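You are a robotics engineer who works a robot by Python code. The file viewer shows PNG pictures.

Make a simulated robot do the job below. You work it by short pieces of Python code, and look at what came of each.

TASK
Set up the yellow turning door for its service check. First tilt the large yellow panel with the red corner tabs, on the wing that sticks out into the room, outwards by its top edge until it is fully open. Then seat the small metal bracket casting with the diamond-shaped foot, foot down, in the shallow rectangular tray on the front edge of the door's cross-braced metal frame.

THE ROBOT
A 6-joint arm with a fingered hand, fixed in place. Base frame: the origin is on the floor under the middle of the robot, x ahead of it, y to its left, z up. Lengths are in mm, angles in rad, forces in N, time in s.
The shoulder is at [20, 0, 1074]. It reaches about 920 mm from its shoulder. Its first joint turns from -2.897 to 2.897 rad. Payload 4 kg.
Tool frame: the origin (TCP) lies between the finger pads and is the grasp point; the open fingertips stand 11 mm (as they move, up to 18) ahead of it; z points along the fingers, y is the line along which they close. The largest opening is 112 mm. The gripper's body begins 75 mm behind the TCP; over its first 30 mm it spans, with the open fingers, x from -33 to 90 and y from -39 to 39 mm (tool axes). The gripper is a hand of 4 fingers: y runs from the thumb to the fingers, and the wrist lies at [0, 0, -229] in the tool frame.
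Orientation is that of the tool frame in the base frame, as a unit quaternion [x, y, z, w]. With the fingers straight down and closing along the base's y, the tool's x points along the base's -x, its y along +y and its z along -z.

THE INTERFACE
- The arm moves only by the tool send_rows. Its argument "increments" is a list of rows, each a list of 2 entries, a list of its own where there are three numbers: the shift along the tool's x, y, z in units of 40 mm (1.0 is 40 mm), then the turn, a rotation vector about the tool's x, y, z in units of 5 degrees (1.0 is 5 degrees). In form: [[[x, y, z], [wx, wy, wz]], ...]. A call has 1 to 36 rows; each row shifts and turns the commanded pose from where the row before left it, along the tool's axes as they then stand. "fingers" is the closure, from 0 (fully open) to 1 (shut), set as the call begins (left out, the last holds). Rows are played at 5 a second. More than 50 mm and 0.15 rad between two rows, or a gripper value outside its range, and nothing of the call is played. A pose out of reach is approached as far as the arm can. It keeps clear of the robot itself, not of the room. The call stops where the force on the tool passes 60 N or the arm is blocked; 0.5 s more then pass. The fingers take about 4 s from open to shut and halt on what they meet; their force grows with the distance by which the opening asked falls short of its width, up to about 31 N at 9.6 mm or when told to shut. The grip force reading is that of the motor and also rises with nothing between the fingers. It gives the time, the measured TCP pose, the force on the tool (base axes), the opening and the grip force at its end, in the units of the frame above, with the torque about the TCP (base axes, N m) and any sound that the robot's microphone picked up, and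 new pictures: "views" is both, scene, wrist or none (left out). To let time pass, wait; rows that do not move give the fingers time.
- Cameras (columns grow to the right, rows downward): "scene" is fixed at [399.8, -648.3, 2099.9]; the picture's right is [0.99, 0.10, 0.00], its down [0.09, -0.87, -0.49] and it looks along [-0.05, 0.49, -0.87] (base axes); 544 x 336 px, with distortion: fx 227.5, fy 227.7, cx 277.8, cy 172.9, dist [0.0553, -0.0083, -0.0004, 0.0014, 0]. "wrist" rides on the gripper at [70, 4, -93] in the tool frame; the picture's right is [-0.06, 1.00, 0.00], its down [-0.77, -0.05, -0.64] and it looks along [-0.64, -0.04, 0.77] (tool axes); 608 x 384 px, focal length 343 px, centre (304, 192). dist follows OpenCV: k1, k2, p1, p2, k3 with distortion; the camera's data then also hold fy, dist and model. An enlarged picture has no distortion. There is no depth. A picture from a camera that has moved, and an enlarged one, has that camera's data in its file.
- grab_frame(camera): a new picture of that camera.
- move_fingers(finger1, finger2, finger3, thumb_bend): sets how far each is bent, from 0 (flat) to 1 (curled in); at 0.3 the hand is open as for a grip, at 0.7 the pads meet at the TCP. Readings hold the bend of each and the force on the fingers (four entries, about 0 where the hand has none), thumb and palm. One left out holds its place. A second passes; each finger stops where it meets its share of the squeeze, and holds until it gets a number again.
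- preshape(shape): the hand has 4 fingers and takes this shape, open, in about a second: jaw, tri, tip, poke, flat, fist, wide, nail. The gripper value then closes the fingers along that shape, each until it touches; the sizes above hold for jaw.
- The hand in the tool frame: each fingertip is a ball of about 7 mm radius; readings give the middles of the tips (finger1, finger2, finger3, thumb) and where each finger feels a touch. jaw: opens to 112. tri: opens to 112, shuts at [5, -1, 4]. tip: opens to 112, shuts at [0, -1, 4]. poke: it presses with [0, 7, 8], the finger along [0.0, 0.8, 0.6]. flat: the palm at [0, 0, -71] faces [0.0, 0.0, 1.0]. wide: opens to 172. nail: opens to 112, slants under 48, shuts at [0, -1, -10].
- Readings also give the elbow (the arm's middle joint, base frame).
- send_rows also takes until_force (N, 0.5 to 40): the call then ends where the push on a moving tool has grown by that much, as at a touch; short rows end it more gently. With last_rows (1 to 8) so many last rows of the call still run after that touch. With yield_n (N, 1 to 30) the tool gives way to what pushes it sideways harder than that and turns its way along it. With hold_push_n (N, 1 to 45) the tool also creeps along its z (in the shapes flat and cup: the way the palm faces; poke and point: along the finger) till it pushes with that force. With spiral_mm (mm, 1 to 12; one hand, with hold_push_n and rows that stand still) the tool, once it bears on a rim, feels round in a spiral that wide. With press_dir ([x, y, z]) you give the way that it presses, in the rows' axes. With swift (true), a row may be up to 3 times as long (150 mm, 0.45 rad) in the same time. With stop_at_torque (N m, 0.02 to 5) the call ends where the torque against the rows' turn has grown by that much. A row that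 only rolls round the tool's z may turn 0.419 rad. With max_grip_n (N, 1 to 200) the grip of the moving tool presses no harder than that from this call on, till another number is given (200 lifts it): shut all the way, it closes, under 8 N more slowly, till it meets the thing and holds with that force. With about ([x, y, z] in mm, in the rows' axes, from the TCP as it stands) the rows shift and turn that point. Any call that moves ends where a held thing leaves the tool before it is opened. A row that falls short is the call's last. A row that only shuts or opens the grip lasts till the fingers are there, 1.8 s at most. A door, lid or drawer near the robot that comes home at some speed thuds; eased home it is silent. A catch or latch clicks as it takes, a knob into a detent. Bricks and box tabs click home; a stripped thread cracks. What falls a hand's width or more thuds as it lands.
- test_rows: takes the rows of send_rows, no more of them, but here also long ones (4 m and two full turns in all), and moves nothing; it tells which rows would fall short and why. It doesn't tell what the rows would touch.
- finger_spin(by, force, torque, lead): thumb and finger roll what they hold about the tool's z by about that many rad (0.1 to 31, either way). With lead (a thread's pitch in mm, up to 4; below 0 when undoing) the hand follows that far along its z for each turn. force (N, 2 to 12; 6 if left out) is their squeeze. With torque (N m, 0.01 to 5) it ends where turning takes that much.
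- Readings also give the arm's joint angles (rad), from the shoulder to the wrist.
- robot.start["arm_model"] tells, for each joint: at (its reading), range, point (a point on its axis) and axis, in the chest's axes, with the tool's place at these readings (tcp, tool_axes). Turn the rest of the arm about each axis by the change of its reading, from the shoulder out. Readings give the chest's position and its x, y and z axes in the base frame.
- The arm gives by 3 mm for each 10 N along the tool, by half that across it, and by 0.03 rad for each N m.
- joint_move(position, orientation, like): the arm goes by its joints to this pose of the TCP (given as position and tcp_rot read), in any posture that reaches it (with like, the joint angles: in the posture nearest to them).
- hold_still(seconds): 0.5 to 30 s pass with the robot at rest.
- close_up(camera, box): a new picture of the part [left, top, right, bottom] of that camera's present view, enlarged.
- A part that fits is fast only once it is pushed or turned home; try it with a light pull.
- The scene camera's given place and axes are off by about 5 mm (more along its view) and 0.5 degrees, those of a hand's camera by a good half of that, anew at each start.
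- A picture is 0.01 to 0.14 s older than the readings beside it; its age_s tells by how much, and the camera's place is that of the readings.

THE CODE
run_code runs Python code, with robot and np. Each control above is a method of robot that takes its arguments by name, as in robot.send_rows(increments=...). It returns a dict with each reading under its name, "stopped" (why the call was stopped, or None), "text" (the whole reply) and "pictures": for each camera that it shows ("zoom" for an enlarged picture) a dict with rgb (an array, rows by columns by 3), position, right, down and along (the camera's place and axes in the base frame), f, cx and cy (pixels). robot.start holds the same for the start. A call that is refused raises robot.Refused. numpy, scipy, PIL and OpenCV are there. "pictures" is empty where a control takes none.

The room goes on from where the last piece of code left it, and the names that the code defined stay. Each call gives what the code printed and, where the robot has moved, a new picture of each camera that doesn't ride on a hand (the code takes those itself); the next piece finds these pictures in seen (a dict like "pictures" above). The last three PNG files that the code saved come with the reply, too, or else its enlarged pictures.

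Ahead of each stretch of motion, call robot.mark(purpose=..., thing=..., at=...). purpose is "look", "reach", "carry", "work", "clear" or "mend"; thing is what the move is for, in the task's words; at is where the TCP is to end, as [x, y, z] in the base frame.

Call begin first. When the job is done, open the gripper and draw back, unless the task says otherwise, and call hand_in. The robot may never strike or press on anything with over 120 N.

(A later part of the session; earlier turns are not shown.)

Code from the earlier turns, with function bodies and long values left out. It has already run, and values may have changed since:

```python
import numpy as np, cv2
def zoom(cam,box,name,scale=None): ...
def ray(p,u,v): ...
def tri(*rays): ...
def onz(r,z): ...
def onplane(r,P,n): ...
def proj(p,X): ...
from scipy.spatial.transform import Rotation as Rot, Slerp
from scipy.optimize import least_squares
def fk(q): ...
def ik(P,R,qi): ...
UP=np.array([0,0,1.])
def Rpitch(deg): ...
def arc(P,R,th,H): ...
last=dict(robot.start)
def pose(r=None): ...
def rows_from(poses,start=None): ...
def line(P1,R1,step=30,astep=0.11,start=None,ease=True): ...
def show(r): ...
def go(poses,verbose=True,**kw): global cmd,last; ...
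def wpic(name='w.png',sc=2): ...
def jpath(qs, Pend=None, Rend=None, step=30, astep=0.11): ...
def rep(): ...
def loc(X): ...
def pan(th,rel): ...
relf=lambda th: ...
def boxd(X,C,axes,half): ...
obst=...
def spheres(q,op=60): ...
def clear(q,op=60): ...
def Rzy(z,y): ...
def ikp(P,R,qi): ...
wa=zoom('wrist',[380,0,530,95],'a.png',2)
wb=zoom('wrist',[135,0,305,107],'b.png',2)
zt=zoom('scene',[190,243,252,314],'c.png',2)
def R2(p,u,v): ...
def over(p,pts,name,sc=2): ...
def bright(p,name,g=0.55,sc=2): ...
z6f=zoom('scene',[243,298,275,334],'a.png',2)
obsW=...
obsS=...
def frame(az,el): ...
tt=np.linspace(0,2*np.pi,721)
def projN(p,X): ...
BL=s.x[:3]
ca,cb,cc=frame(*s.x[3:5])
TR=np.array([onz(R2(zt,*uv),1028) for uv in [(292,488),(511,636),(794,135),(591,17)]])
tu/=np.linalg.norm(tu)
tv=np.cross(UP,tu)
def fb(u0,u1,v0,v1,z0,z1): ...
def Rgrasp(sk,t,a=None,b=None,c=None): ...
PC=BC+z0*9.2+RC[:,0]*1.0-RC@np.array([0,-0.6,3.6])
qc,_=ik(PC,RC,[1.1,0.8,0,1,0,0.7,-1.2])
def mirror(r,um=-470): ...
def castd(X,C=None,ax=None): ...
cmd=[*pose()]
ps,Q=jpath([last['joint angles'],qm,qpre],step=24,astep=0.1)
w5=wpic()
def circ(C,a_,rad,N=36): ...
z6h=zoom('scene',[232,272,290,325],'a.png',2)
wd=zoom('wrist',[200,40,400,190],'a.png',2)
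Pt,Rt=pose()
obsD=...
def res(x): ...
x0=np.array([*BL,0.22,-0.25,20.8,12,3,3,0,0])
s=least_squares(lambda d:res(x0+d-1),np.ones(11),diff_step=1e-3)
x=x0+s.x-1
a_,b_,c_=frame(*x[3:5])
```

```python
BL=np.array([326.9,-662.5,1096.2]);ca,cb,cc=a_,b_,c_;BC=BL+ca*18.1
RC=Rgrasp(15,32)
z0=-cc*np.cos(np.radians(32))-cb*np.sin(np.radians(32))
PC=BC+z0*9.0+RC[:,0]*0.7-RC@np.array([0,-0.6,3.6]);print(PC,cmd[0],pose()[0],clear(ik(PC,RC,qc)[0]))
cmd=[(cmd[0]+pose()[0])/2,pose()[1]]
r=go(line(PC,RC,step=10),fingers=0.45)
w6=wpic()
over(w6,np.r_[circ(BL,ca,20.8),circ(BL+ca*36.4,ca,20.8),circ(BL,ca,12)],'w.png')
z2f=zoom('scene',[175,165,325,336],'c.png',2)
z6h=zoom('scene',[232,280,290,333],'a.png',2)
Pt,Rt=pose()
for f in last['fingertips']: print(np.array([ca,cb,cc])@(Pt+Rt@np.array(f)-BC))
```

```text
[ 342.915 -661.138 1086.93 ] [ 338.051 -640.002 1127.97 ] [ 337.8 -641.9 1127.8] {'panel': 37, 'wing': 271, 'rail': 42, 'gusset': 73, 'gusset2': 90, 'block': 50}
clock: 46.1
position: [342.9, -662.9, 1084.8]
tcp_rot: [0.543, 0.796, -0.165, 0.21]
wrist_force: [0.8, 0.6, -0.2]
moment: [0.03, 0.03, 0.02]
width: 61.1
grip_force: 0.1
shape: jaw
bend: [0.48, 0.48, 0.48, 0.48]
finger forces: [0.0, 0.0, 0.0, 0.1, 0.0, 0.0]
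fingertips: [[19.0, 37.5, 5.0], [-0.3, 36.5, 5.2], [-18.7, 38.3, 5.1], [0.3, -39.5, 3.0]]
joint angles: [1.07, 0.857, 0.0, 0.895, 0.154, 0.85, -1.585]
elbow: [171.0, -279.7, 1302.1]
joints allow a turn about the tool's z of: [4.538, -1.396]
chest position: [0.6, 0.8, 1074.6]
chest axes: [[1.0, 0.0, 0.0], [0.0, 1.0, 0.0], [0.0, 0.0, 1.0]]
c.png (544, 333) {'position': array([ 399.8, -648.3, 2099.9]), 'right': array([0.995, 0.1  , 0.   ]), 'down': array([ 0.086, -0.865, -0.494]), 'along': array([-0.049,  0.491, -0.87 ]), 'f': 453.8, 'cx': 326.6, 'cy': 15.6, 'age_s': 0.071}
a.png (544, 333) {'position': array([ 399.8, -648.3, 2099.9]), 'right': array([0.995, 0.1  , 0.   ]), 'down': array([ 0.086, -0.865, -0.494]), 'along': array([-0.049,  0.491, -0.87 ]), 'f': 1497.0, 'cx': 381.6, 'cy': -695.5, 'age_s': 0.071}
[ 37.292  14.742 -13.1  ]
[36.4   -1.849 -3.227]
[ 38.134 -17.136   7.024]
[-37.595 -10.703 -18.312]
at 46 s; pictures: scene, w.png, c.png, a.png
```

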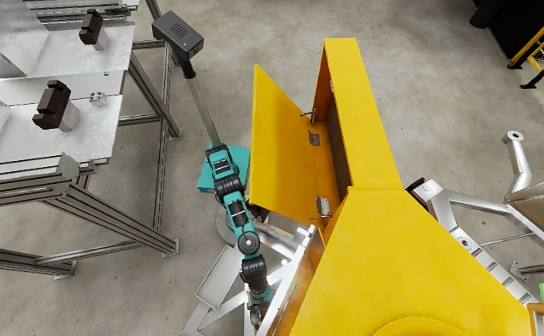

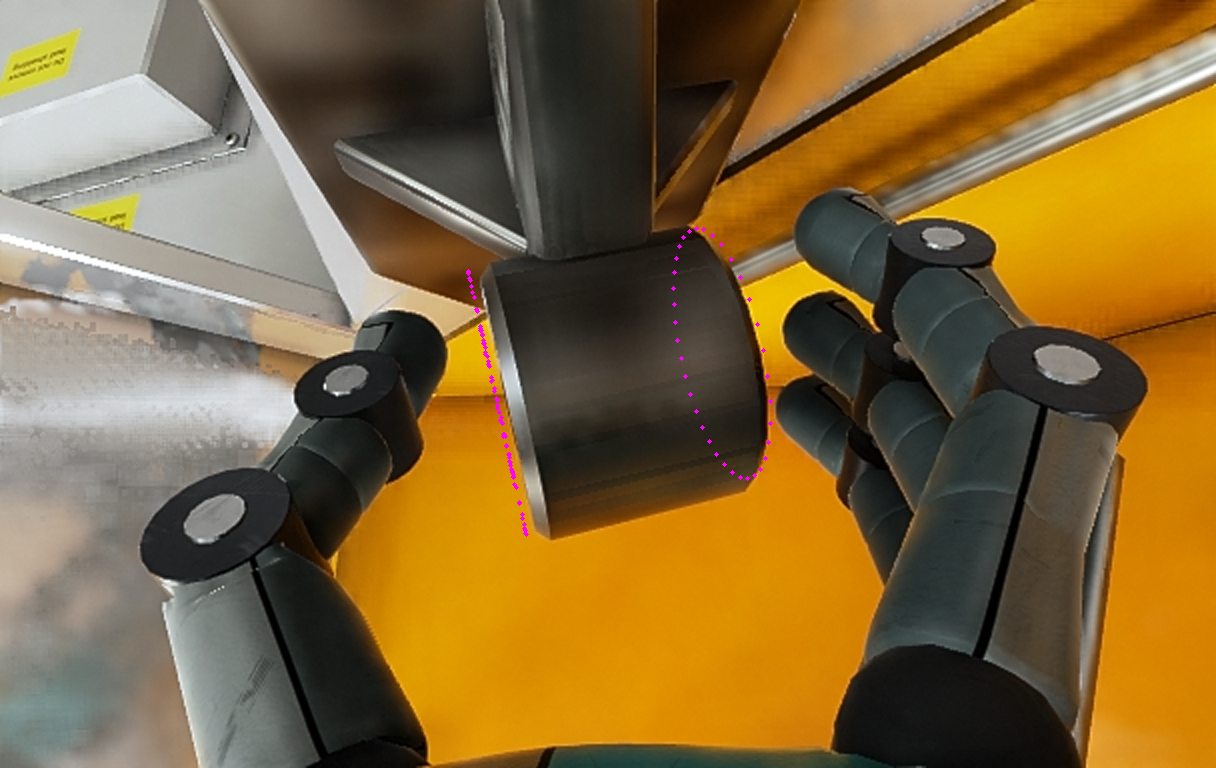

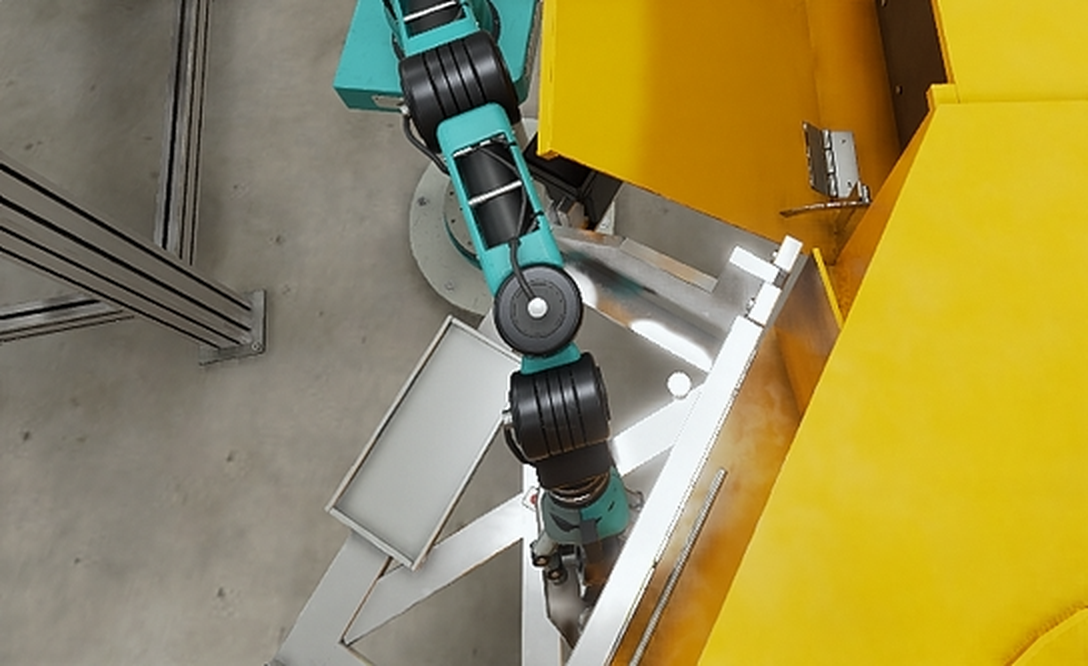

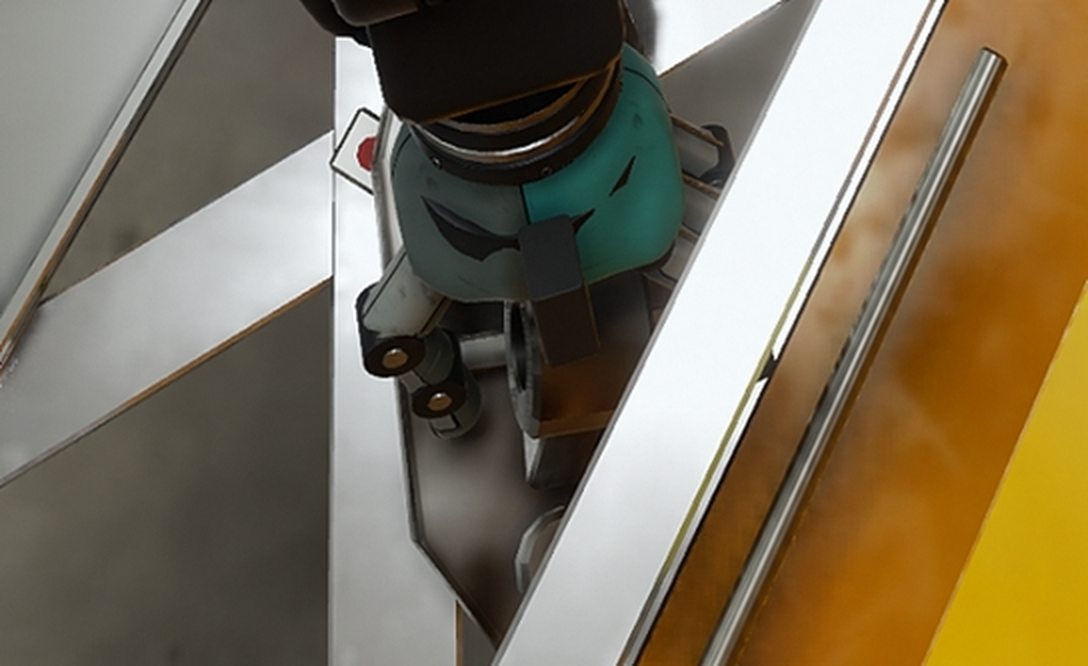

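```python
P1=cmd[0]-z0*2.5+ca*0.7
r=go([(P1,RC)]*6,fingers=1.0)
w7=wpic()
z6h=zoom('scene',[232,280,290,333],'a.png',2)
Pt,Rt=pose()
for f in last['fingertips']: print(np.array([ca,cb,cc])@(Pt+Rt@np.array(f)-BC))
```

```text
clock: 47.8
position: [344.1, -661.0, 1088.5]
tcp_rot: [0.543, 0.796, -0.165, 0.21]
wrist_force: [0.3, -0.7, -0.2]
mean force: [-0.35, 0.08, -0.06]
moment: [-0.01, -0.01, -0.02]
width: 31.9
grip_force: 0.1
shape: jaw
bend: [0.6, 0.62, 0.6, 0.56]
finger forces: [0.7, 0.1, 0.6, 0.0, 0.9, 0.1]
fingertips: [[19.7, 20.9, 4.5], [-0.5, 16.9, 4.4], [-19.6, 20.8, 4.4], [-0.3, -28.5, 3.3]]
touch: [[19.2, 15.7, 4.7], -, [-19.2, 14.6, 4.2], [0.1, -22.2, 4.2]]
joint angles: [1.066, 0.855, 0.0, 0.895, 0.155, 0.853, -1.585]
elbow: [175.9, -280.2, 1301.4]
joints allow a turn about the tool's z of: [4.538, -1.396]
chest position: [0.7, 0.8, 1074.6]
chest axes: [[1.0, 0.0, 0.0], [0.0, 1.0, 0.0], [0.0, 0.0, 1.0]]
a.png (544, 333) {'position': array([ 399.8, -648.3, 2099.9]), 'right': array([0.995, 0.1  , 0.   ]), 'down': array([ 0.086, -0.865, -0.494]), 'along': array([-0.049,  0.491, -0.87 ]), 'f': 1497.0, 'cx': 381.6, 'cy': -695.5, 'age_s': 0.082}
[ 21.726  14.884 -12.698]
[17.859 -2.729 -2.755]
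[ 21.649 -18.372   8.244]
[-26.288  -8.263 -11.858]
at 48 s; pictures: scene, w.png, a.png
```

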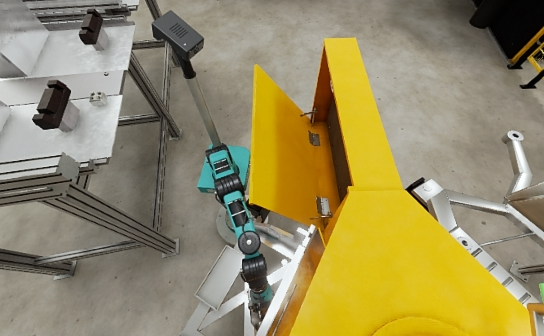

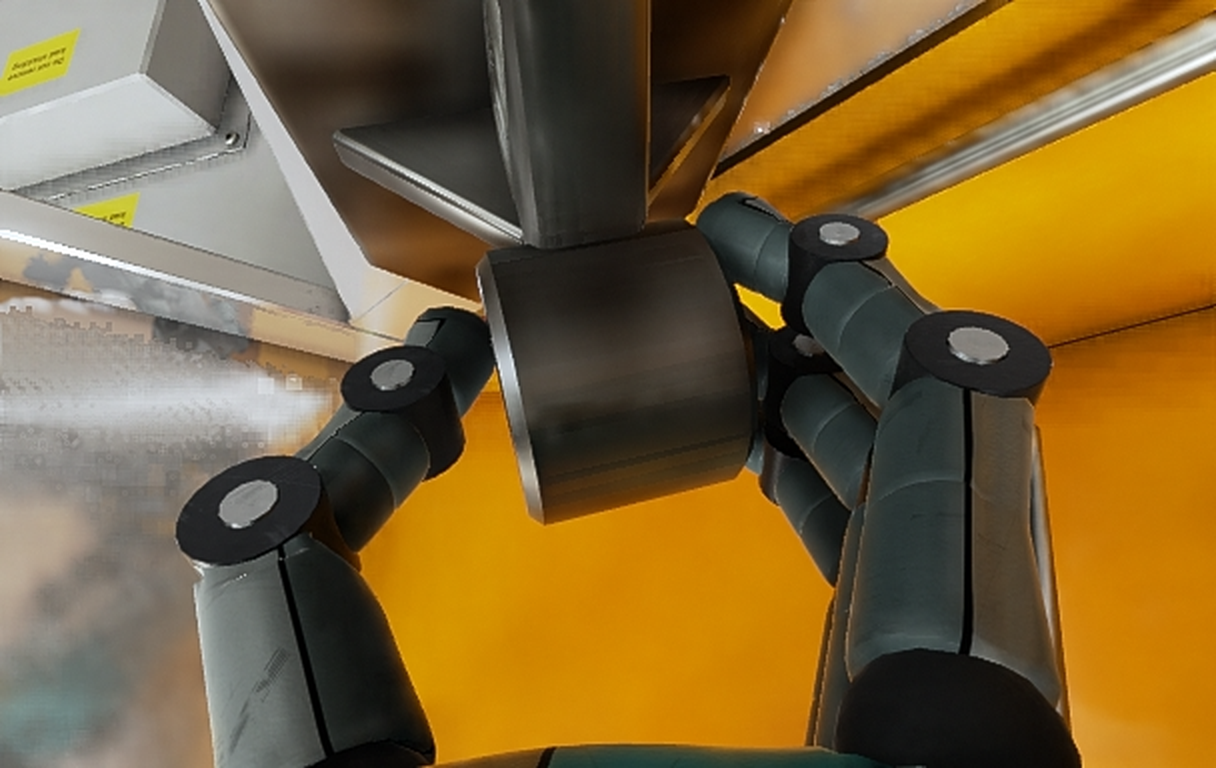

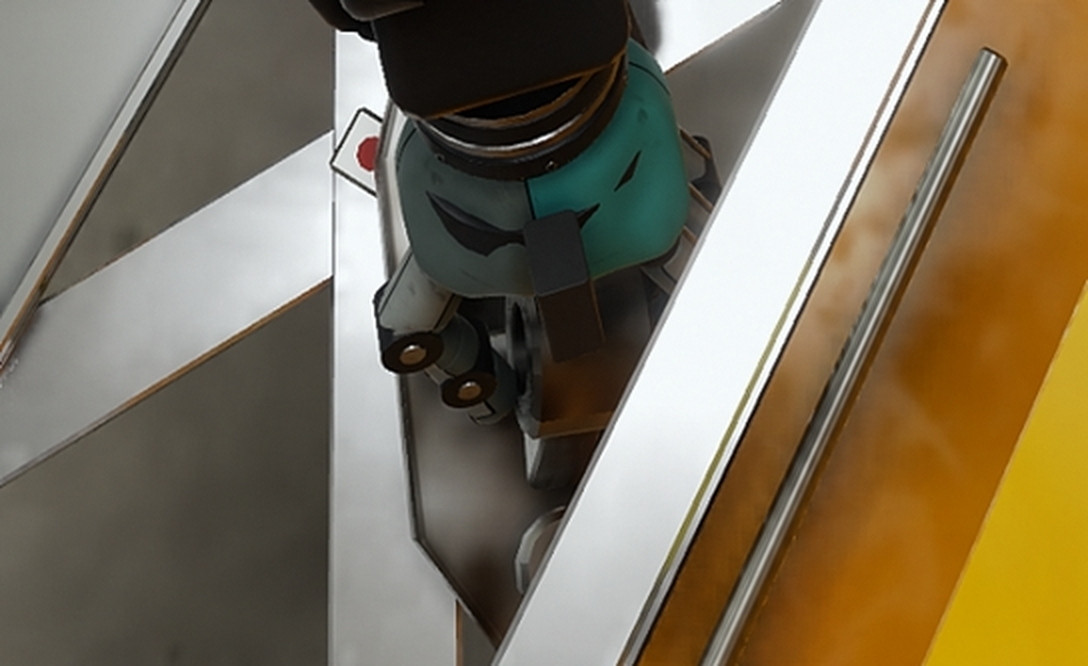

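```python
last=robot.hold_still(seconds=0.5);print(last['text'])
w7=wpic()
z6h=zoom('scene',[232,280,290,333],'a.png',2)
Pt,Rt=pose()
for f in last['fingertips']: print(np.array([ca,cb,cc])@(Pt+Rt@np.array(f)-BC))
```

```text
clock: 48.3
position: [343.7, -661.2, 1088.3]
tcp_rot: [0.544, 0.796, -0.165, 0.21]
wrist_force: [0.6, 0.2, 0.2]
mean force: [0.98, 0.4, 0.38]
moment: [-0.03, -0.02, 0.04]
width: 29.8
grip_force: 31.5
shape: jaw
bend: [0.6, 0.64, 0.61, 0.57]
finger forces: [7.3, 7.8, 7.4, 0.1, 19.7, 0.1]
fingertips: [[19.0, 20.0, 3.9], [0.3, 15.5, 4.1], [-18.3, 18.6, 5.1], [-0.2, -26.2, 2.9]]
touch: [[18.9, 15.8, 3.7], [0.8, 13.9, 11.3], [-19.5, 15.8, 3.6], [-0.1, -21.5, 4.1]]
joint angles: [1.066, 0.855, 0.0, 0.895, 0.155, 0.853, -1.583]
elbow: [175.9, -280.2, 1301.4]
chest position: [0.7, 0.8, 1074.6]
chest axes: [[1.0, 0.0, 0.0], [0.0, 1.0, 0.0], [0.0, 0.0, 1.0]]
a.png (544, 333) {'position': array([ 399.8, -648.3, 2099.9]), 'right': array([0.995, 0.1  , 0.   ]), 'down': array([ 0.086, -0.865, -0.494]), 'along': array([-0.049,  0.491, -0.87 ]), 'f': 1497.0, 'cx': 381.6, 'cy': -695.5, 'age_s': 0.09}
[ 20.361  14.346 -12.314]
[16.059 -2.22  -3.536]
[ 19.307 -18.074   6.194]
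[-24.543  -7.719 -11.4  ]
at 48 s; pictures: scene, w.png, a.png
```

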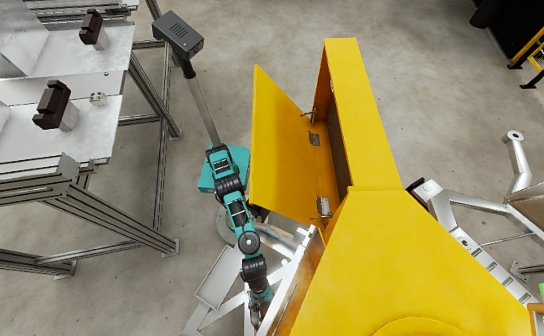

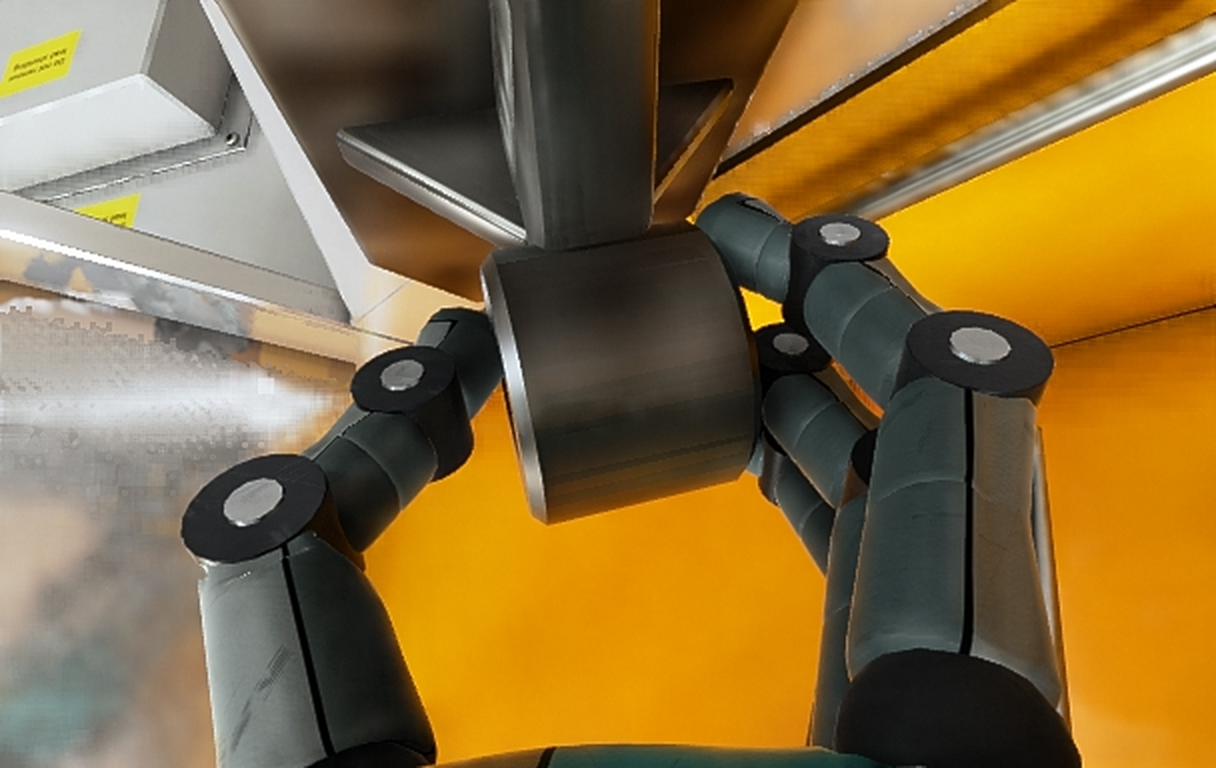

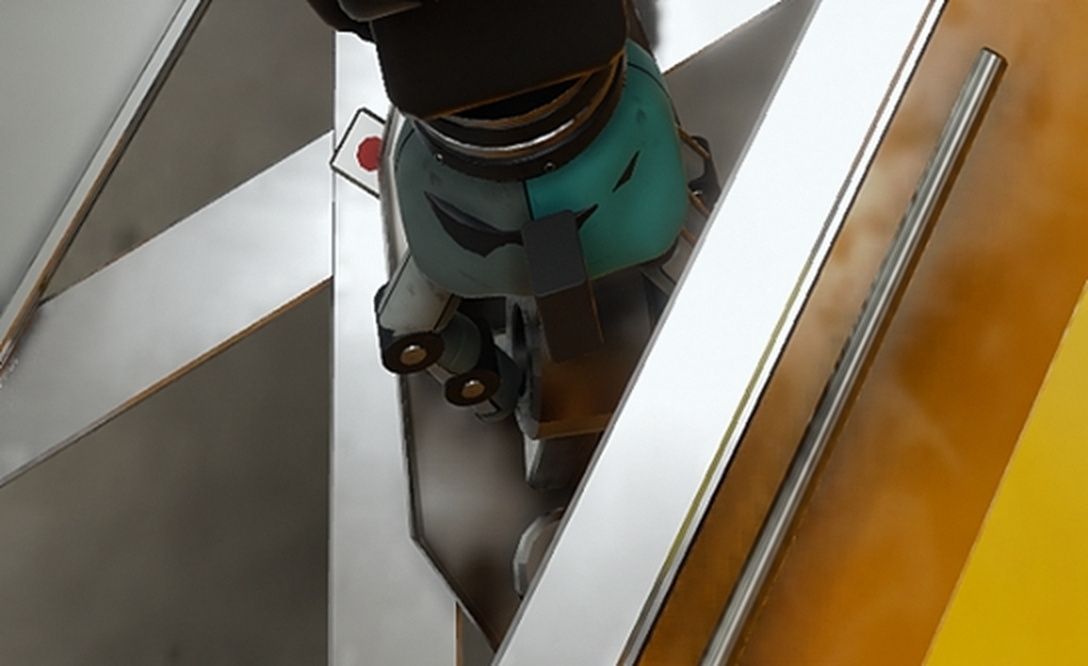

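```python
Pt,Rt=pose();cmd=[Pt.copy(),Rt.copy()]
Rel=Rt.T@np.c_[ca,cb,cc];prel=Rt.T@(BC-Pt)
def tool_for(C,Rc_):
    R=Rc_@Rel.T;return C-R@prel,R
TC=TR.mean(0)
RT=np.c_[-tv,tu,UP]
CT=np.r_[TC[:2],1085]-tu*28
robot.mark(purpose='carry',thing='small metal bracket casting with the diamond-shaped foot',at=tool_for(CT,RT)[0].tolist())
P1,R1=tool_for(BC+UP*30-np.r_[ca[:2],0]*9,np.array(frame(np.radians(12.9),np.radians(-7))).T)
ps=line(P1,R1,step=6)
for p_,r_ in ps[::2]:
    q,_=ik(p_,r_,qc);print(p_.round(),q.round(2),clear(q,36))
r=go(ps+[ps[-1]]*2)
w8=wpic()
z6i=zoom('scene',[222,262,292,335],'a.png',2)
```

```text
[ 343. -661. 1090.] [ 1.07  0.85  0.    0.89  0.14  0.86 -1.57] {'panel': 37, 'wing': 272, 'rail': 41, 'gusset': 76, 'gusset2': 92, 'block': 51}
[ 341. -662. 1098.] [ 1.1   0.84  0.    0.89  0.08  0.86 -1.53] {'panel': 42, 'wing': 284, 'rail': 44, 'gusset': 88, 'gusset2': 104, 'block': 58}
[ 338. -662. 1108.] [ 1.12  0.83  0.    0.89 -0.    0.87 -1.47] {'panel': 49, 'wing': 298, 'rail': 46, 'gusset': 101, 'gusset2': 118, 'block': 67}
[ 336. -663. 1117.] [ 1.15  0.82  0.    0.88 -0.07  0.88 -1.42] {'panel': 55, 'wing': 308, 'rail': 45, 'gusset': 113, 'gusset2': 130, 'block': 73}
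clock: 50.4
position: [336.2, -663.5, 1117.5]
tcp_rot: [0.557, 0.783, -0.117, 0.253]
wrist_force: [0.4, 0.5, -9.8]
mean force: [-0.05, -0.57, -9.73]
moment: [-0.14, -0.09, -0.01]
width: 29.0
grip_force: 31.4
shape: jaw
bend: [0.6, 0.64, 0.61, 0.56]
finger forces: [10.9, 13.4, 11.1, 0.0, 29.5, 0.0]
fingertips: [[19.0, 20.0, 3.9], [-0.8, 14.2, 4.5], [-18.5, 18.6, 3.5], [-0.2, -25.7, 1.4]]
touch: [[20.7, 15.9, 4.0], [1.1, 13.8, 11.4], [-18.5, 15.3, 3.4], [0.2, -21.1, 2.9]]
joint angles: [1.152, 0.819, 0.0, 0.881, -0.086, 0.878, -1.405]
elbow: [143.1, -281.7, 1313.2]
joints allow a turn about the tool's z of: [4.363, -1.571]
chest position: [0.8, 0.6, 1074.6]
chest axes: [[1.0, 0.0, -0.0001], [0.0, 1.0, 0.0002], [0.0001, -0.0002, 1.0]]
a.png (544, 333) {'position': array([ 399.8, -648.3, 2099.9]), 'right': array([0.995, 0.1  , 0.   ]), 'down': array([ 0.086, -0.865, -0.494]), 'along': array([-0.049,  0.491, -0.87 ]), 'f': 1081.6, 'cx': 370.0, 'cy': -419.1, 'age_s': 0.1}
at 50 s; pictures: scene, w.png, a.png
```

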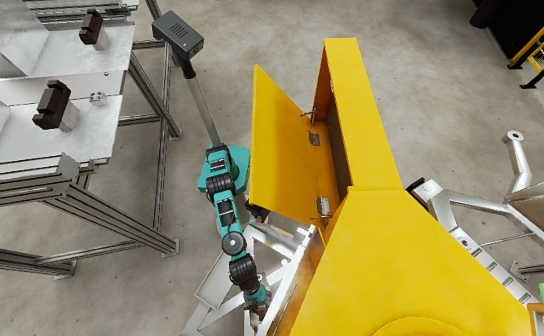

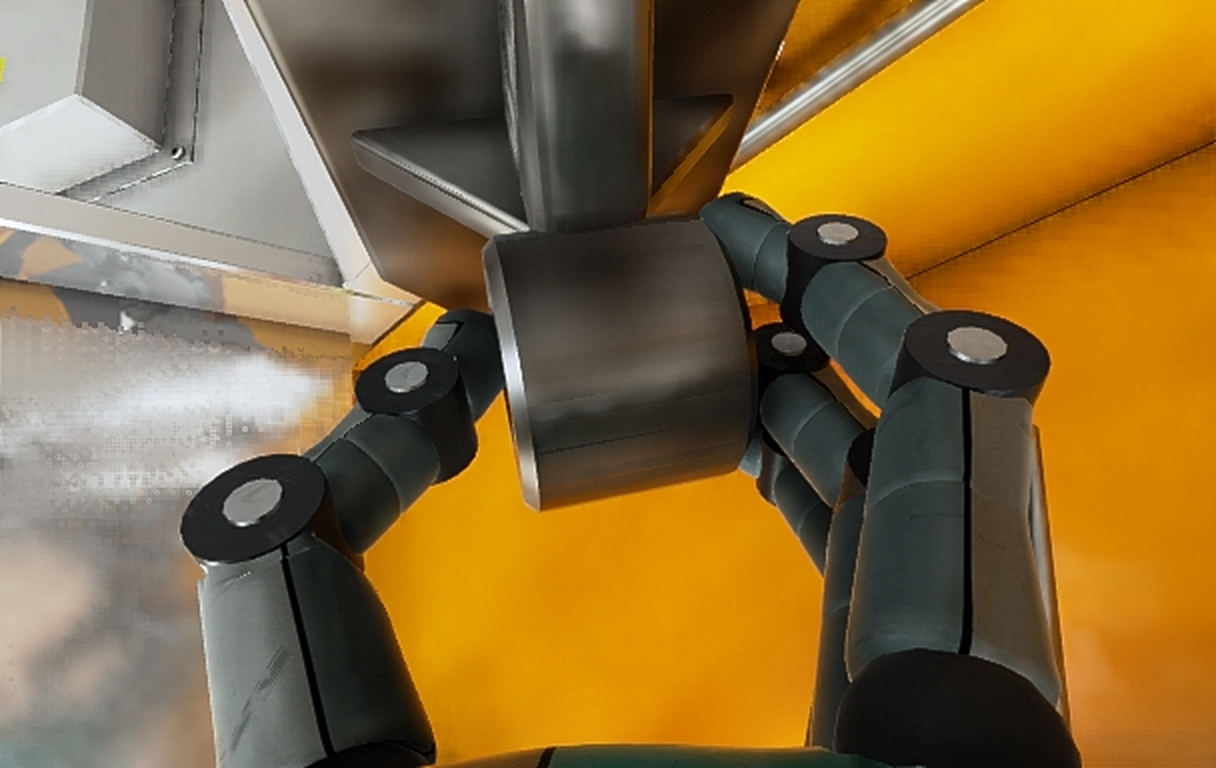

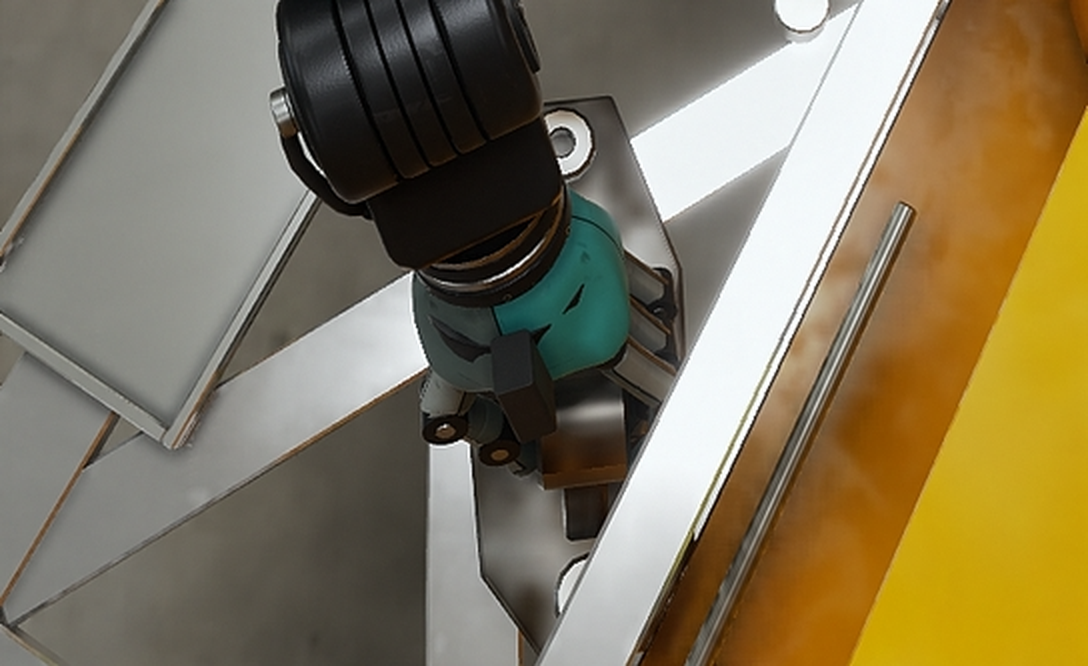

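```python
Rc0=np.c_[ca,cb,cc];BCw=np.array([327.6,-664.6,1095.4])+ca*18.1
MP=[]
for a5,a6,aa in [((337,66),(335,143),(217,45)),((646,9),(735,83),None),((352,201),(375,272),(222,368))]:
    rs=[R2(w5,*a5),R2(w6,*a6)]+([R2(wa,*aa)] if aa else [])
    X,er=tri(*rs[:2]);print(Rc0.T@(X-BCw),er,Rc0.T@(tri(*rs)[0]-BCw))
    X=onplane(R2(w6,*a6),BCw-cc*55,cc);MP.append(Rc0.T@(X-BCw));print('  plane',MP[-1])
MP=np.array(MP)
we=zoom('wrist',[140,20,420,270],'a.png',2);bright(we,'a.png',0.7)
bright(w6,'b.png',0.7)
```

```text
[-36.696   1.903 -53.48 ] [0.4, 0.4] [-36.924  -0.077 -55.607]
  plane [-36.893  -0.487 -55.   ]
[ 35.796   6.916 -49.118] [0.8, 0.8] [ 35.796   6.916 -49.118]
  plane [ 40.54  -0.82 -55.  ]
[-41.275 -48.436 -56.027] [0.6, 0.6] [-41.774 -50.858 -58.329]
  plane [-40.787 -47.585 -55.   ]
a.png (608, 384) {'position': array([ 298.5, -563.2, 1158.7]), 'right': array([0.944, 0.302, 0.132]), 'down': array([-0.022, -0.341,  0.94 ]), 'along': array([ 0.329, -0.89 , -0.315]), 'f': 527.1, 'cx': 340.9, 'cy': 264.2, 'age_s': 0.086}
at 50 s; pictures: a.png, b.png
```

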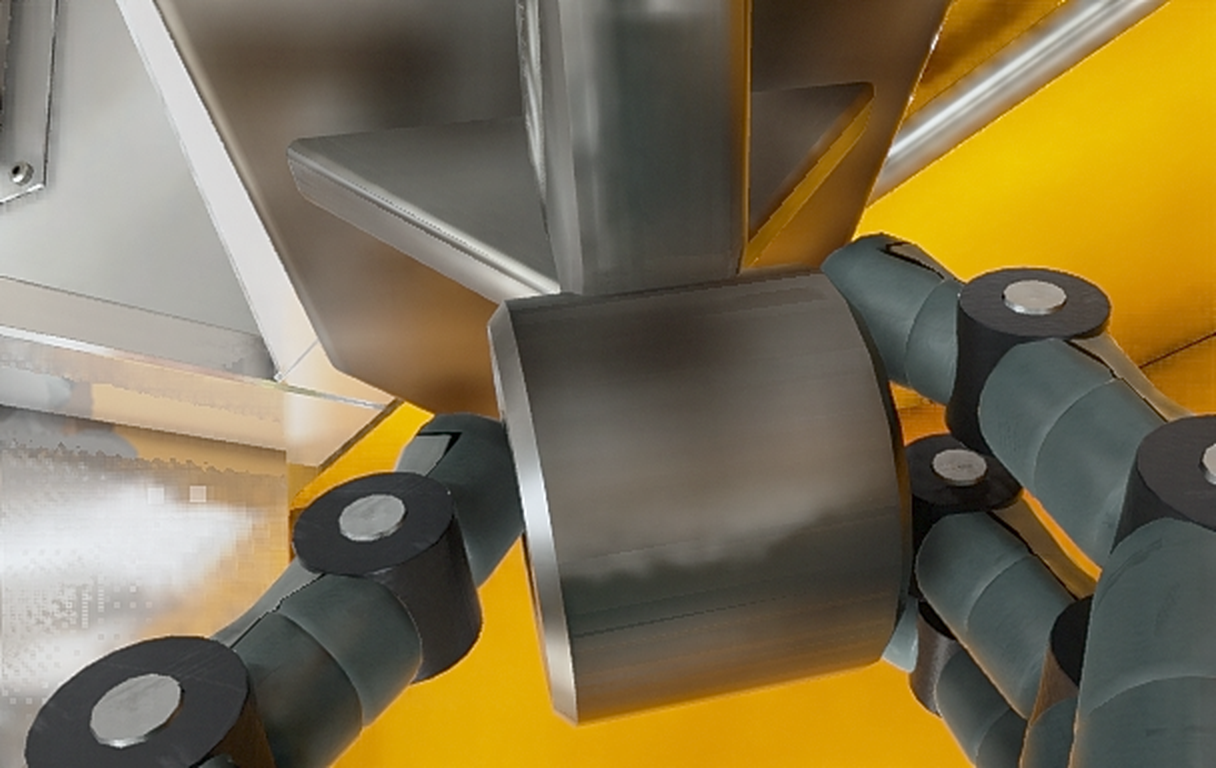

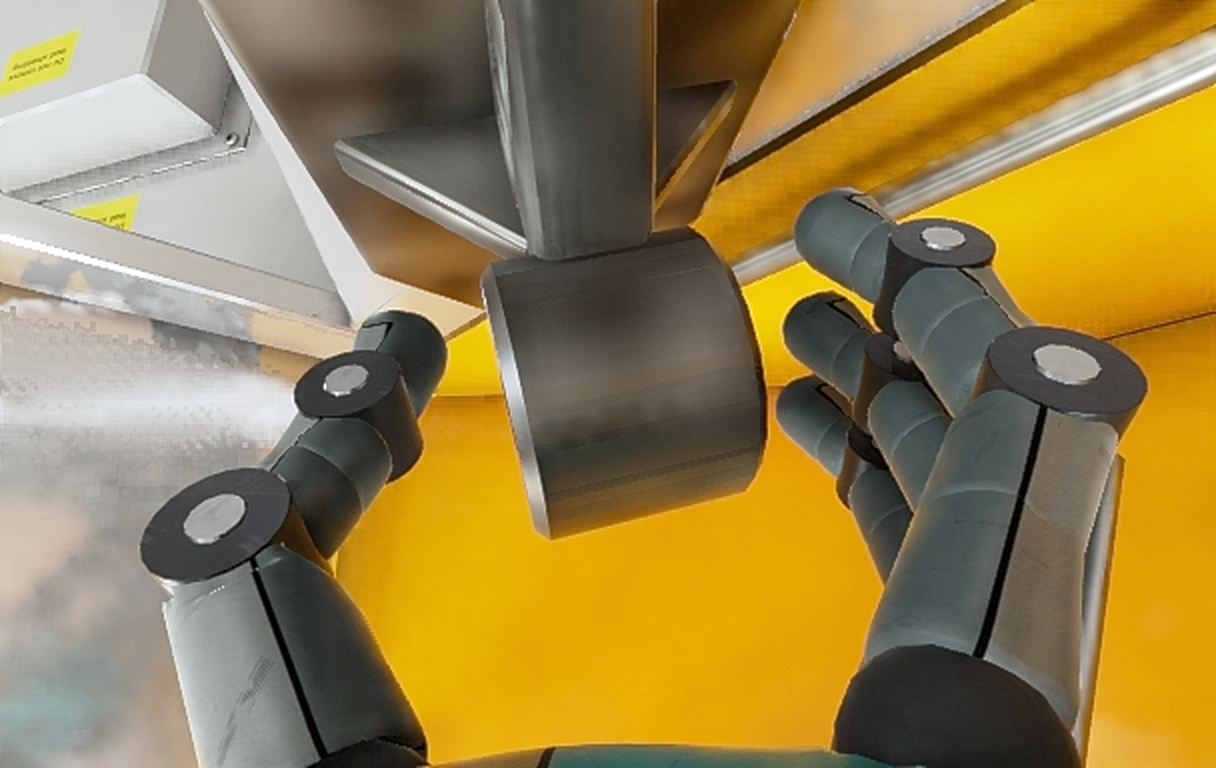

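```python
o6=[(335,143),(735,83),(375,272),(495,261),(551,540),(700,230),(746,491)]
M=list(MP)
vd=w6['position']-BCw;vd-=ca*(vd@ca);dist=np.linalg.norm(vd);vd/=dist
for uv in o6[3:]: M.append(Rc0.T@(onplane(R2(w6,*uv),BCw+vd*23**2/dist,vd)-BCw))
M=np.array(M);print(M)
def fitpose(p_,obs,C0,R0):
    def f(x):
        Ra=R0@Rot.from_rotvec([0,x[4],x[5]]).as_matrix();Rb=Ra@Rot.from_rotvec([x[3],0,0]).as_matrix()
        X=np.r_[M[:3]@Rb.T,M[3:]@Ra.T]+C0+x[:3]
        return (projN(p_,X)*2-np.array(obs)).ravel()
    s=least_squares(f,np.zeros(6));x=s.x
    print('fit',x[:3],np.degrees(x[3:]),np.std(s.fun))
    return C0+x[:3],R0@Rot.from_rotvec([0,x[4],x[5]]).as_matrix()@Rot.from_rotvec([x[3],0,0]).as_matrix()
Pt,Rt=pose();Rel0,prel0=Rel.copy(),prel.copy()
Cn,Rn=fitpose(w8,[(353,134),(733,96),(383,277),(496,234),(541,511),(702,215),(735,474)],Pt+Rt@prel0,Rt@Rel0)
print(Cn,Rn)
FOOT=np.array([(-47.8,52.1),(-42.2,-45.4),(-19.4,-72.9),(20,-72.9),(43,-45),(47.9,56.6),(23.9,129.2),(-25.8,128)]);FOOT=np.c_[FOOT,np.full(8,-55.)]
def outline(C,R,P=FOOT):
    Q=np.r_[P,P[:1]];return np.concatenate([np.linspace(Q[i],Q[i+1],8) for i in range(len(P))])@R.T+C
over(z6i,outline(Cn+[2.3,0,0],Rn),'a.png')
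Rel=Rt.T@Rn;prel=Rt.T@(Cn-Pt)
CT=np.r_[TC[:2],1112]-tu*28-np.array([2,0,0])
Ph,Rh=tool_for(CT,RT);qh,err=ik(Ph,Rh,np.array(last['joint angles']));print(Ph,qh,err,clear(qh,36))
```

```text
[[-36.893  -0.487 -55.   ]
 [ 40.54   -0.82  -55.   ]
 [-40.787 -47.585 -55.   ]
 [-14.188  11.129 -18.973]
 [-14.996  -2.437  22.884]
 [ 19.134  10.78  -17.894]
 [ 17.351  -2.462  22.96 ]]
fit [-0.315 -2.863 -2.658] [-5.489 -2.315 -1.262] 0.9555738915390575
[ 335.713 -663.855 1118.228] [[ 0.976 -0.208  0.061]
 [ 0.201  0.973  0.112]
 [-0.082 -0.097  0.992]]
[ 139.524 -592.436 1111.347] [ 1.342  0.458  0.     1.554  0.068  0.624 -1.102] 2.5452303186479577e-13 {'panel': 115, 'wing': 419, 'rail': 219, 'gusset': 158, 'gusset2': 241, 'block': 151}
at 50 s; pictures: a.png
```

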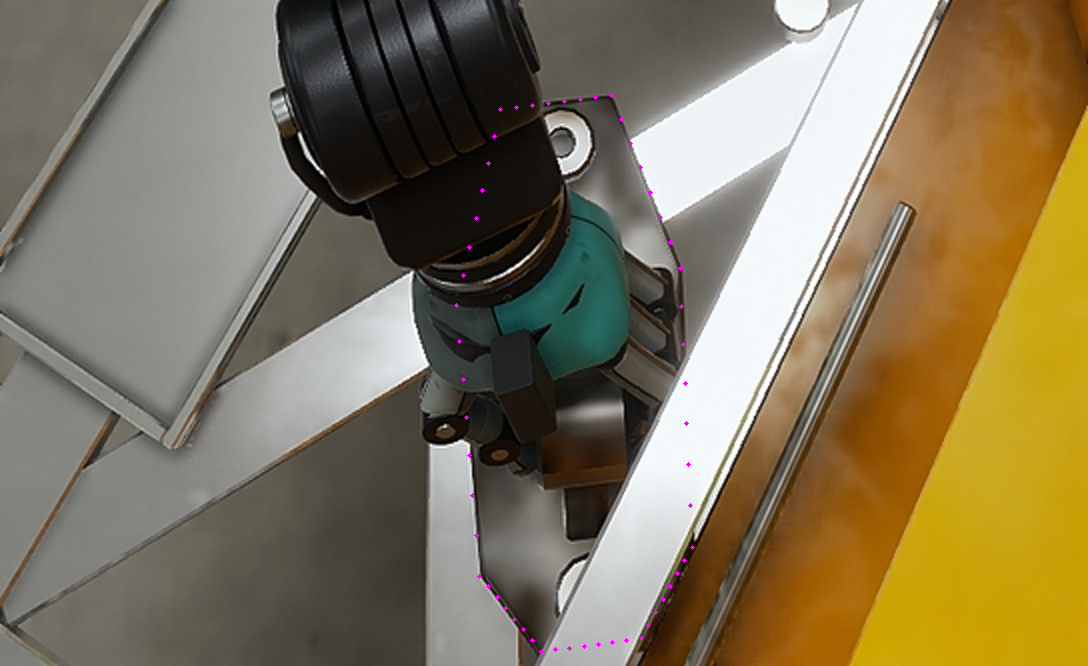

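```python
cmd=[Pt.copy(),Rt.copy()]
CT=np.r_[TC[:2],1118]-tu*28-np.array([2,0,0])
N=16;wts=np.r_[0.3,0.55,0.8,np.ones(N-6),0.8,0.55,0.3];us=np.cumsum(wts)/wts.sum()
rv=Rot.from_matrix(Rn.T@RT).as_rotvec()
B0,B3=Cn,CT;B1=B0+(B3-B0)*0.15+UP*30;B2=B0+(B3-B0)*0.85+UP*28
ps=[]
for u in us:
    C=(1-u)**3*B0+3*u*(1-u)**2*B1+3*u*u*(1-u)*B2+u**3*B3;R=Rn@Rot.from_rotvec(rv*u).as_matrix()
    ps.append(tool_for(C,R));q,_=ik(*ps[-1],qc)
    print(ps[-1][0].round(),clear(q,36),'low',(outline(C,R)[:,2].min()-12).round())
print(robot.test_rows(increments=rows_from(ps))['text'])
assert min(clear(ik(*p_,qc)[0],36)['panel'] for p_ in ps)>30
r=go(ps+[ps[-1]]*2)
w9=wpic()
zt2=zoom('scene',[190,243,252,314],'c.png',2)
Pt,Rt=pose();over(zt2,outline(Pt+Rt@prel+[2.3,0,0],Rt@Rel),'c.png')
```

```text
[ 334. -663. 1119.] {'panel': 56, 'wing': 310, 'rail': 45, 'gusset': 116, 'gusset2': 132, 'block': 76} low 1039.0
[ 329. -661. 1123.] {'panel': 54, 'wing': 311, 'rail': 47, 'gusset': 119, 'gusset2': 132, 'block': 79} low 1043.0
[ 321. -658. 1127.] {'panel': 52, 'wing': 314, 'rail': 53, 'gusset': 125, 'gusset2': 135, 'block': 87} low 1048.0
[ 307. -653. 1132.] {'panel': 51, 'wing': 320, 'rail': 65, 'gusset': 129, 'gusset2': 140, 'block': 97} low 1054.0
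[ 292. -648. 1135.] {'panel': 51, 'wing': 328, 'rail': 79, 'gusset': 127, 'gusset2': 148, 'block': 107} low 1058.0
[ 275. -641. 1137.] {'panel': 55, 'wing': 337, 'rail': 97, 'gusset': 125, 'gusset2': 157, 'block': 117} low 1061.0
[ 257. -635. 1139.] {'panel': 61, 'wing': 348, 'rail': 108, 'gusset': 126, 'gusset2': 168, 'block': 125} low 1064.0
[ 238. -628. 1139.] {'panel': 68, 'wing': 359, 'rail': 121, 'gusset': 128, 'gusset2': 179, 'block': 133} low 1065.0
[ 219. -621. 1139.] {'panel': 76, 'wing': 371, 'rail': 136, 'gusset': 132, 'gusset2': 191, 'block': 140} low 1066.0
[ 201. -615. 1137.] {'panel': 84, 'wing': 383, 'rail': 152, 'gusset': 137, 'gusset2': 203, 'block': 146} low 1065.0
[ 184. -608. 1134.] {'panel': 92, 'wing': 394, 'rail': 168, 'gusset': 143, 'gusset2': 214, 'block': 150} low 1064.0
[ 168. -603. 1131.] {'panel': 100, 'wing': 403, 'rail': 183, 'gusset': 148, 'gusset2': 225, 'block': 153} low 1061.0
[ 155. -598. 1127.] {'panel': 107, 'wing': 411, 'rail': 197, 'gusset': 153, 'gusset2': 233, 'block': 155} low 1058.0
[ 146. -595. 1122.] {'panel': 111, 'wing': 416, 'rail': 207, 'gusset': 156, 'gusset2': 238, 'block': 155} low 1055.0
[ 142. -593. 1119.] {'panel': 113, 'wing': 418, 'rail': 213, 'gusset': 158, 'gusset2': 241, 'block': 154} low 1052.0
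[ 140. -592. 1117.] {'panel': 114, 'wing': 419, 'rail': 216, 'gusset': 158, 'gusset2': 241, 'block': 154} low 1051.0
every row is in reach
fingertips at the last pose, as now bent (base frame): [[165.0, -583.0, 1108.0], [154.0, -597.0, 1116.0], [152.0, -614.0, 1126.0], [115.0, -586.0, 1110.0]]
clock: 54.3
position: [139.6, -593.1, 1117.1]
tcp_rot: [0.776, 0.578, -0.128, 0.217]
wrist_force: [0.1, 0.4, -10.3]
mean force: [-0.31, -0.02, -9.59]
moment: [-0.22, 0.07, -0.01]
width: 28.7
grip_force: 30.6
shape: jaw
bend: [0.6, 0.64, 0.61, 0.57]
finger forces: [11.0, 13.5, 9.7, 0.1, 29.5, 0.0]
fingertips: [[19.0, 20.0, 3.9], [-0.3, 14.2, 4.7], [-18.2, 18.8, 5.0], [-0.2, -25.7, 1.4]]
touch: [[18.8, 16.1, 3.6], [1.3, 13.9, 10.8], [-18.3, 14.5, 4.4], [0.1, -21.8, 3.5]]
joint angles: [1.34, 0.452, 0.0, 1.546, 0.073, 0.635, -1.108]
elbow: [67.5, -197.7, 1406.2]
joints allow a turn about the tool's z of: [4.014, -1.92]
chest position: [0.7, 0.6, 1074.6]
chest axes: [[1.0, 0.0, 0.0], [0.0, 1.0, 0.0002], [0.0, -0.0002, 1.0]]
c.png (544, 333) {'position': array([ 399.8, -648.3, 2099.9]), 'right': array([0.995, 0.1  , 0.   ]), 'down': array([ 0.086, -0.865, -0.494]), 'along': array([-0.049,  0.491, -0.87 ]), 'f': 1095.5, 'cx': 542.4, 'cy': -333.7, 'age_s': 0.077}
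at 54 s; pictures: scene, w.png, c.png
```

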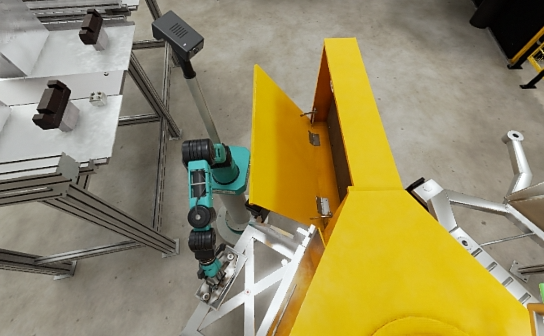

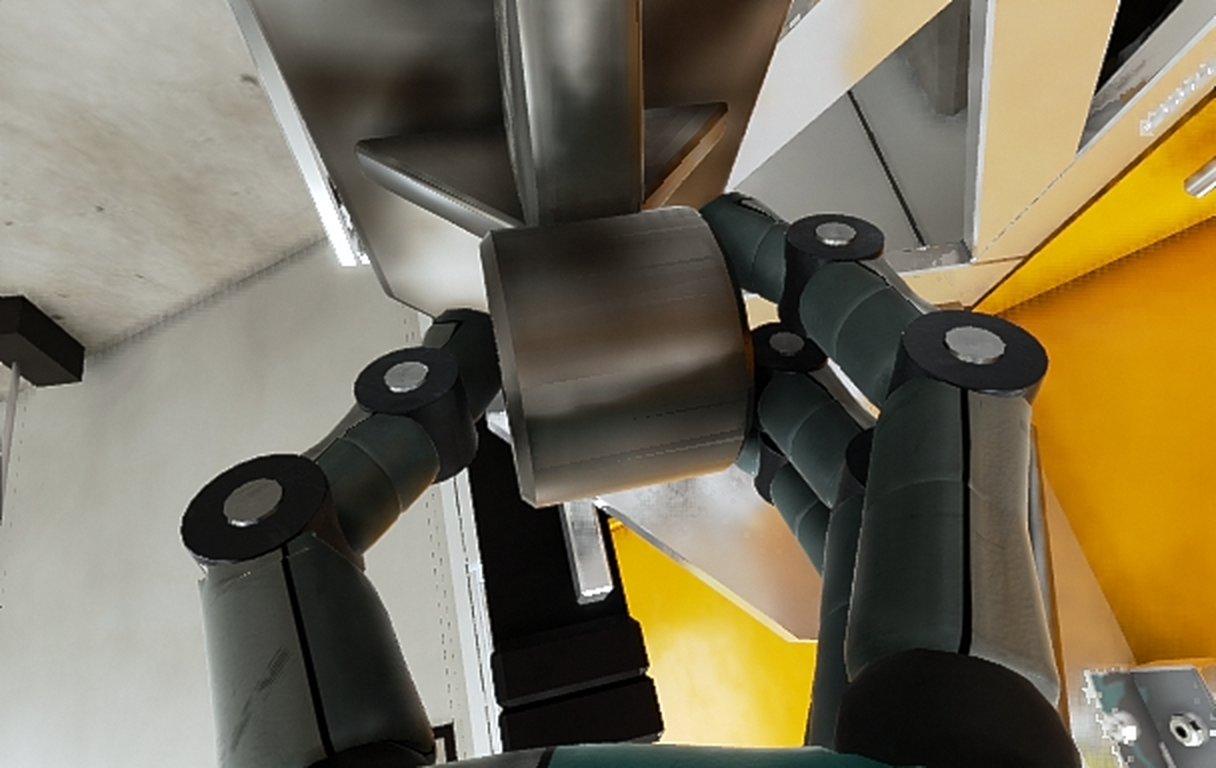

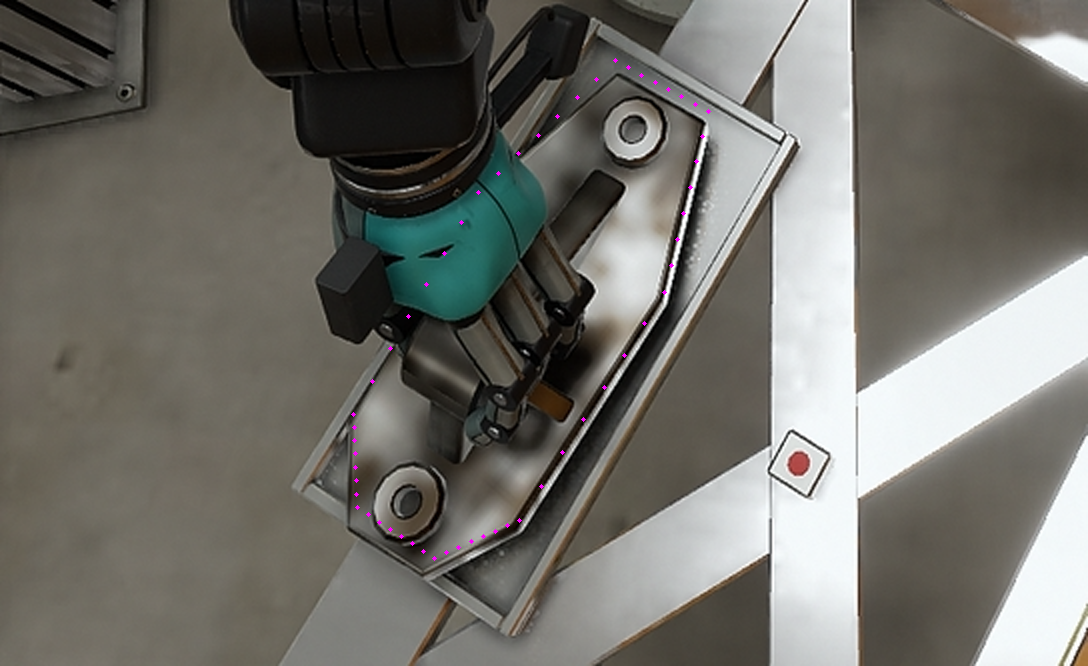

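```python
Cn,Rn=fitpose(w9,[(356,144),(728,104),(387,293),(494,229),(536,507),(697,207),(734,470)],Pt+Rt@prel0,Rt@Rel0)
print(Cn,np.degrees(Rot.from_matrix(RT.T@Rn).as_rotvec()))
zt3=zoom('scene',[190,243,252,314],'a.png',2)
zt4=zoom('scene',[191,280,231,313],'b.png',2)
zt5=zoom('scene',[215,243,252,276],'c.png',2)
def tl(X): return np.array([-(X-TC)@tv,(X-TC)@tu,X[2]])
for uv in [(617,74),(703,122),(665,302),(519,529),(427,574),(349,527),(351,423)]:
    X=onplane(R2(zt2,*uv),Cn-Rn[:,2]*55,Rn[:,2]);print(tl(X),Rn.T@(X-Cn))
print('tray corner wrist',onz(R2(w9,342,265),1028),onz(R2(wb,161,317),1028),tri(R2(w9,342,265),R2(wb,161,317)),tri(R2(w9,342,265),R2(zt,292,488)))
```

```text
fit [-0.718 -0.545 -3.858] [-9.348 -2.449 -0.802] 1.1403474157616746
[ 139.767 -591.67  1116.862] [-4.061  0.054  0.575]
a.png (544, 333) {'position': array([ 399.8, -648.3, 2099.9]), 'right': array([0.995, 0.1  , 0.   ]), 'down': array([ 0.086, -0.865, -0.494]), 'along': array([-0.049,  0.491, -0.87 ]), 'f': 1095.5, 'cx': 542.4, 'cy': -333.7, 'age_s': 0.077}
b.png (544, 333) {'position': array([ 399.8, -648.3, 2099.9]), 'right': array([0.995, 0.1  , 0.   ]), 'down': array([ 0.086, -0.865, -0.494]), 'along': array([-0.049,  0.491, -0.87 ]), 'f': 2362.6, 'cx': 954.3, 'cy': -1092.7, 'age_s': 0.077}
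c.png (544, 333) {'position': array([ 399.8, -648.3, 2099.9]), 'right': array([0.995, 0.1  , 0.   ]), 'down': array([ 0.086, -0.865, -0.494]), 'along': array([-0.049,  0.491, -0.87 ]), 'f': 2339.0, 'cx': 723.7, 'cy': -714.8, 'age_s': 0.077}
[ -24.401   95.437 1052.997] [-21.777 127.522 -55.   ]
[  22.098   96.31  1052.908] [ 24.728 127.931 -55.   ]
[  49.635   24.884 1057.964] [ 51.543  56.052 -55.   ]
[  45.594  -76.108 1065.138] [ 46.483 -45.148 -55.   ]
[  22.209 -106.975 1067.343] [ 22.788 -75.856 -55.   ]
[ -16.417 -108.393 1067.466] [-15.851 -76.891 -55.   ]
[ -40.113  -77.162 1065.262] [-39.231 -45.345 -55.   ]
tray corner wrist [  51.417 -652.177 1028.   ] [  52.023 -648.879 1028.   ] (array([  54.4, -646.4, 1032.5]), [0.8, 0.8]) (array([  54.9, -648.7, 1031. ]), [1.0, 1.0])
at 54 s; pictures: a.png, b.png, c.png
```

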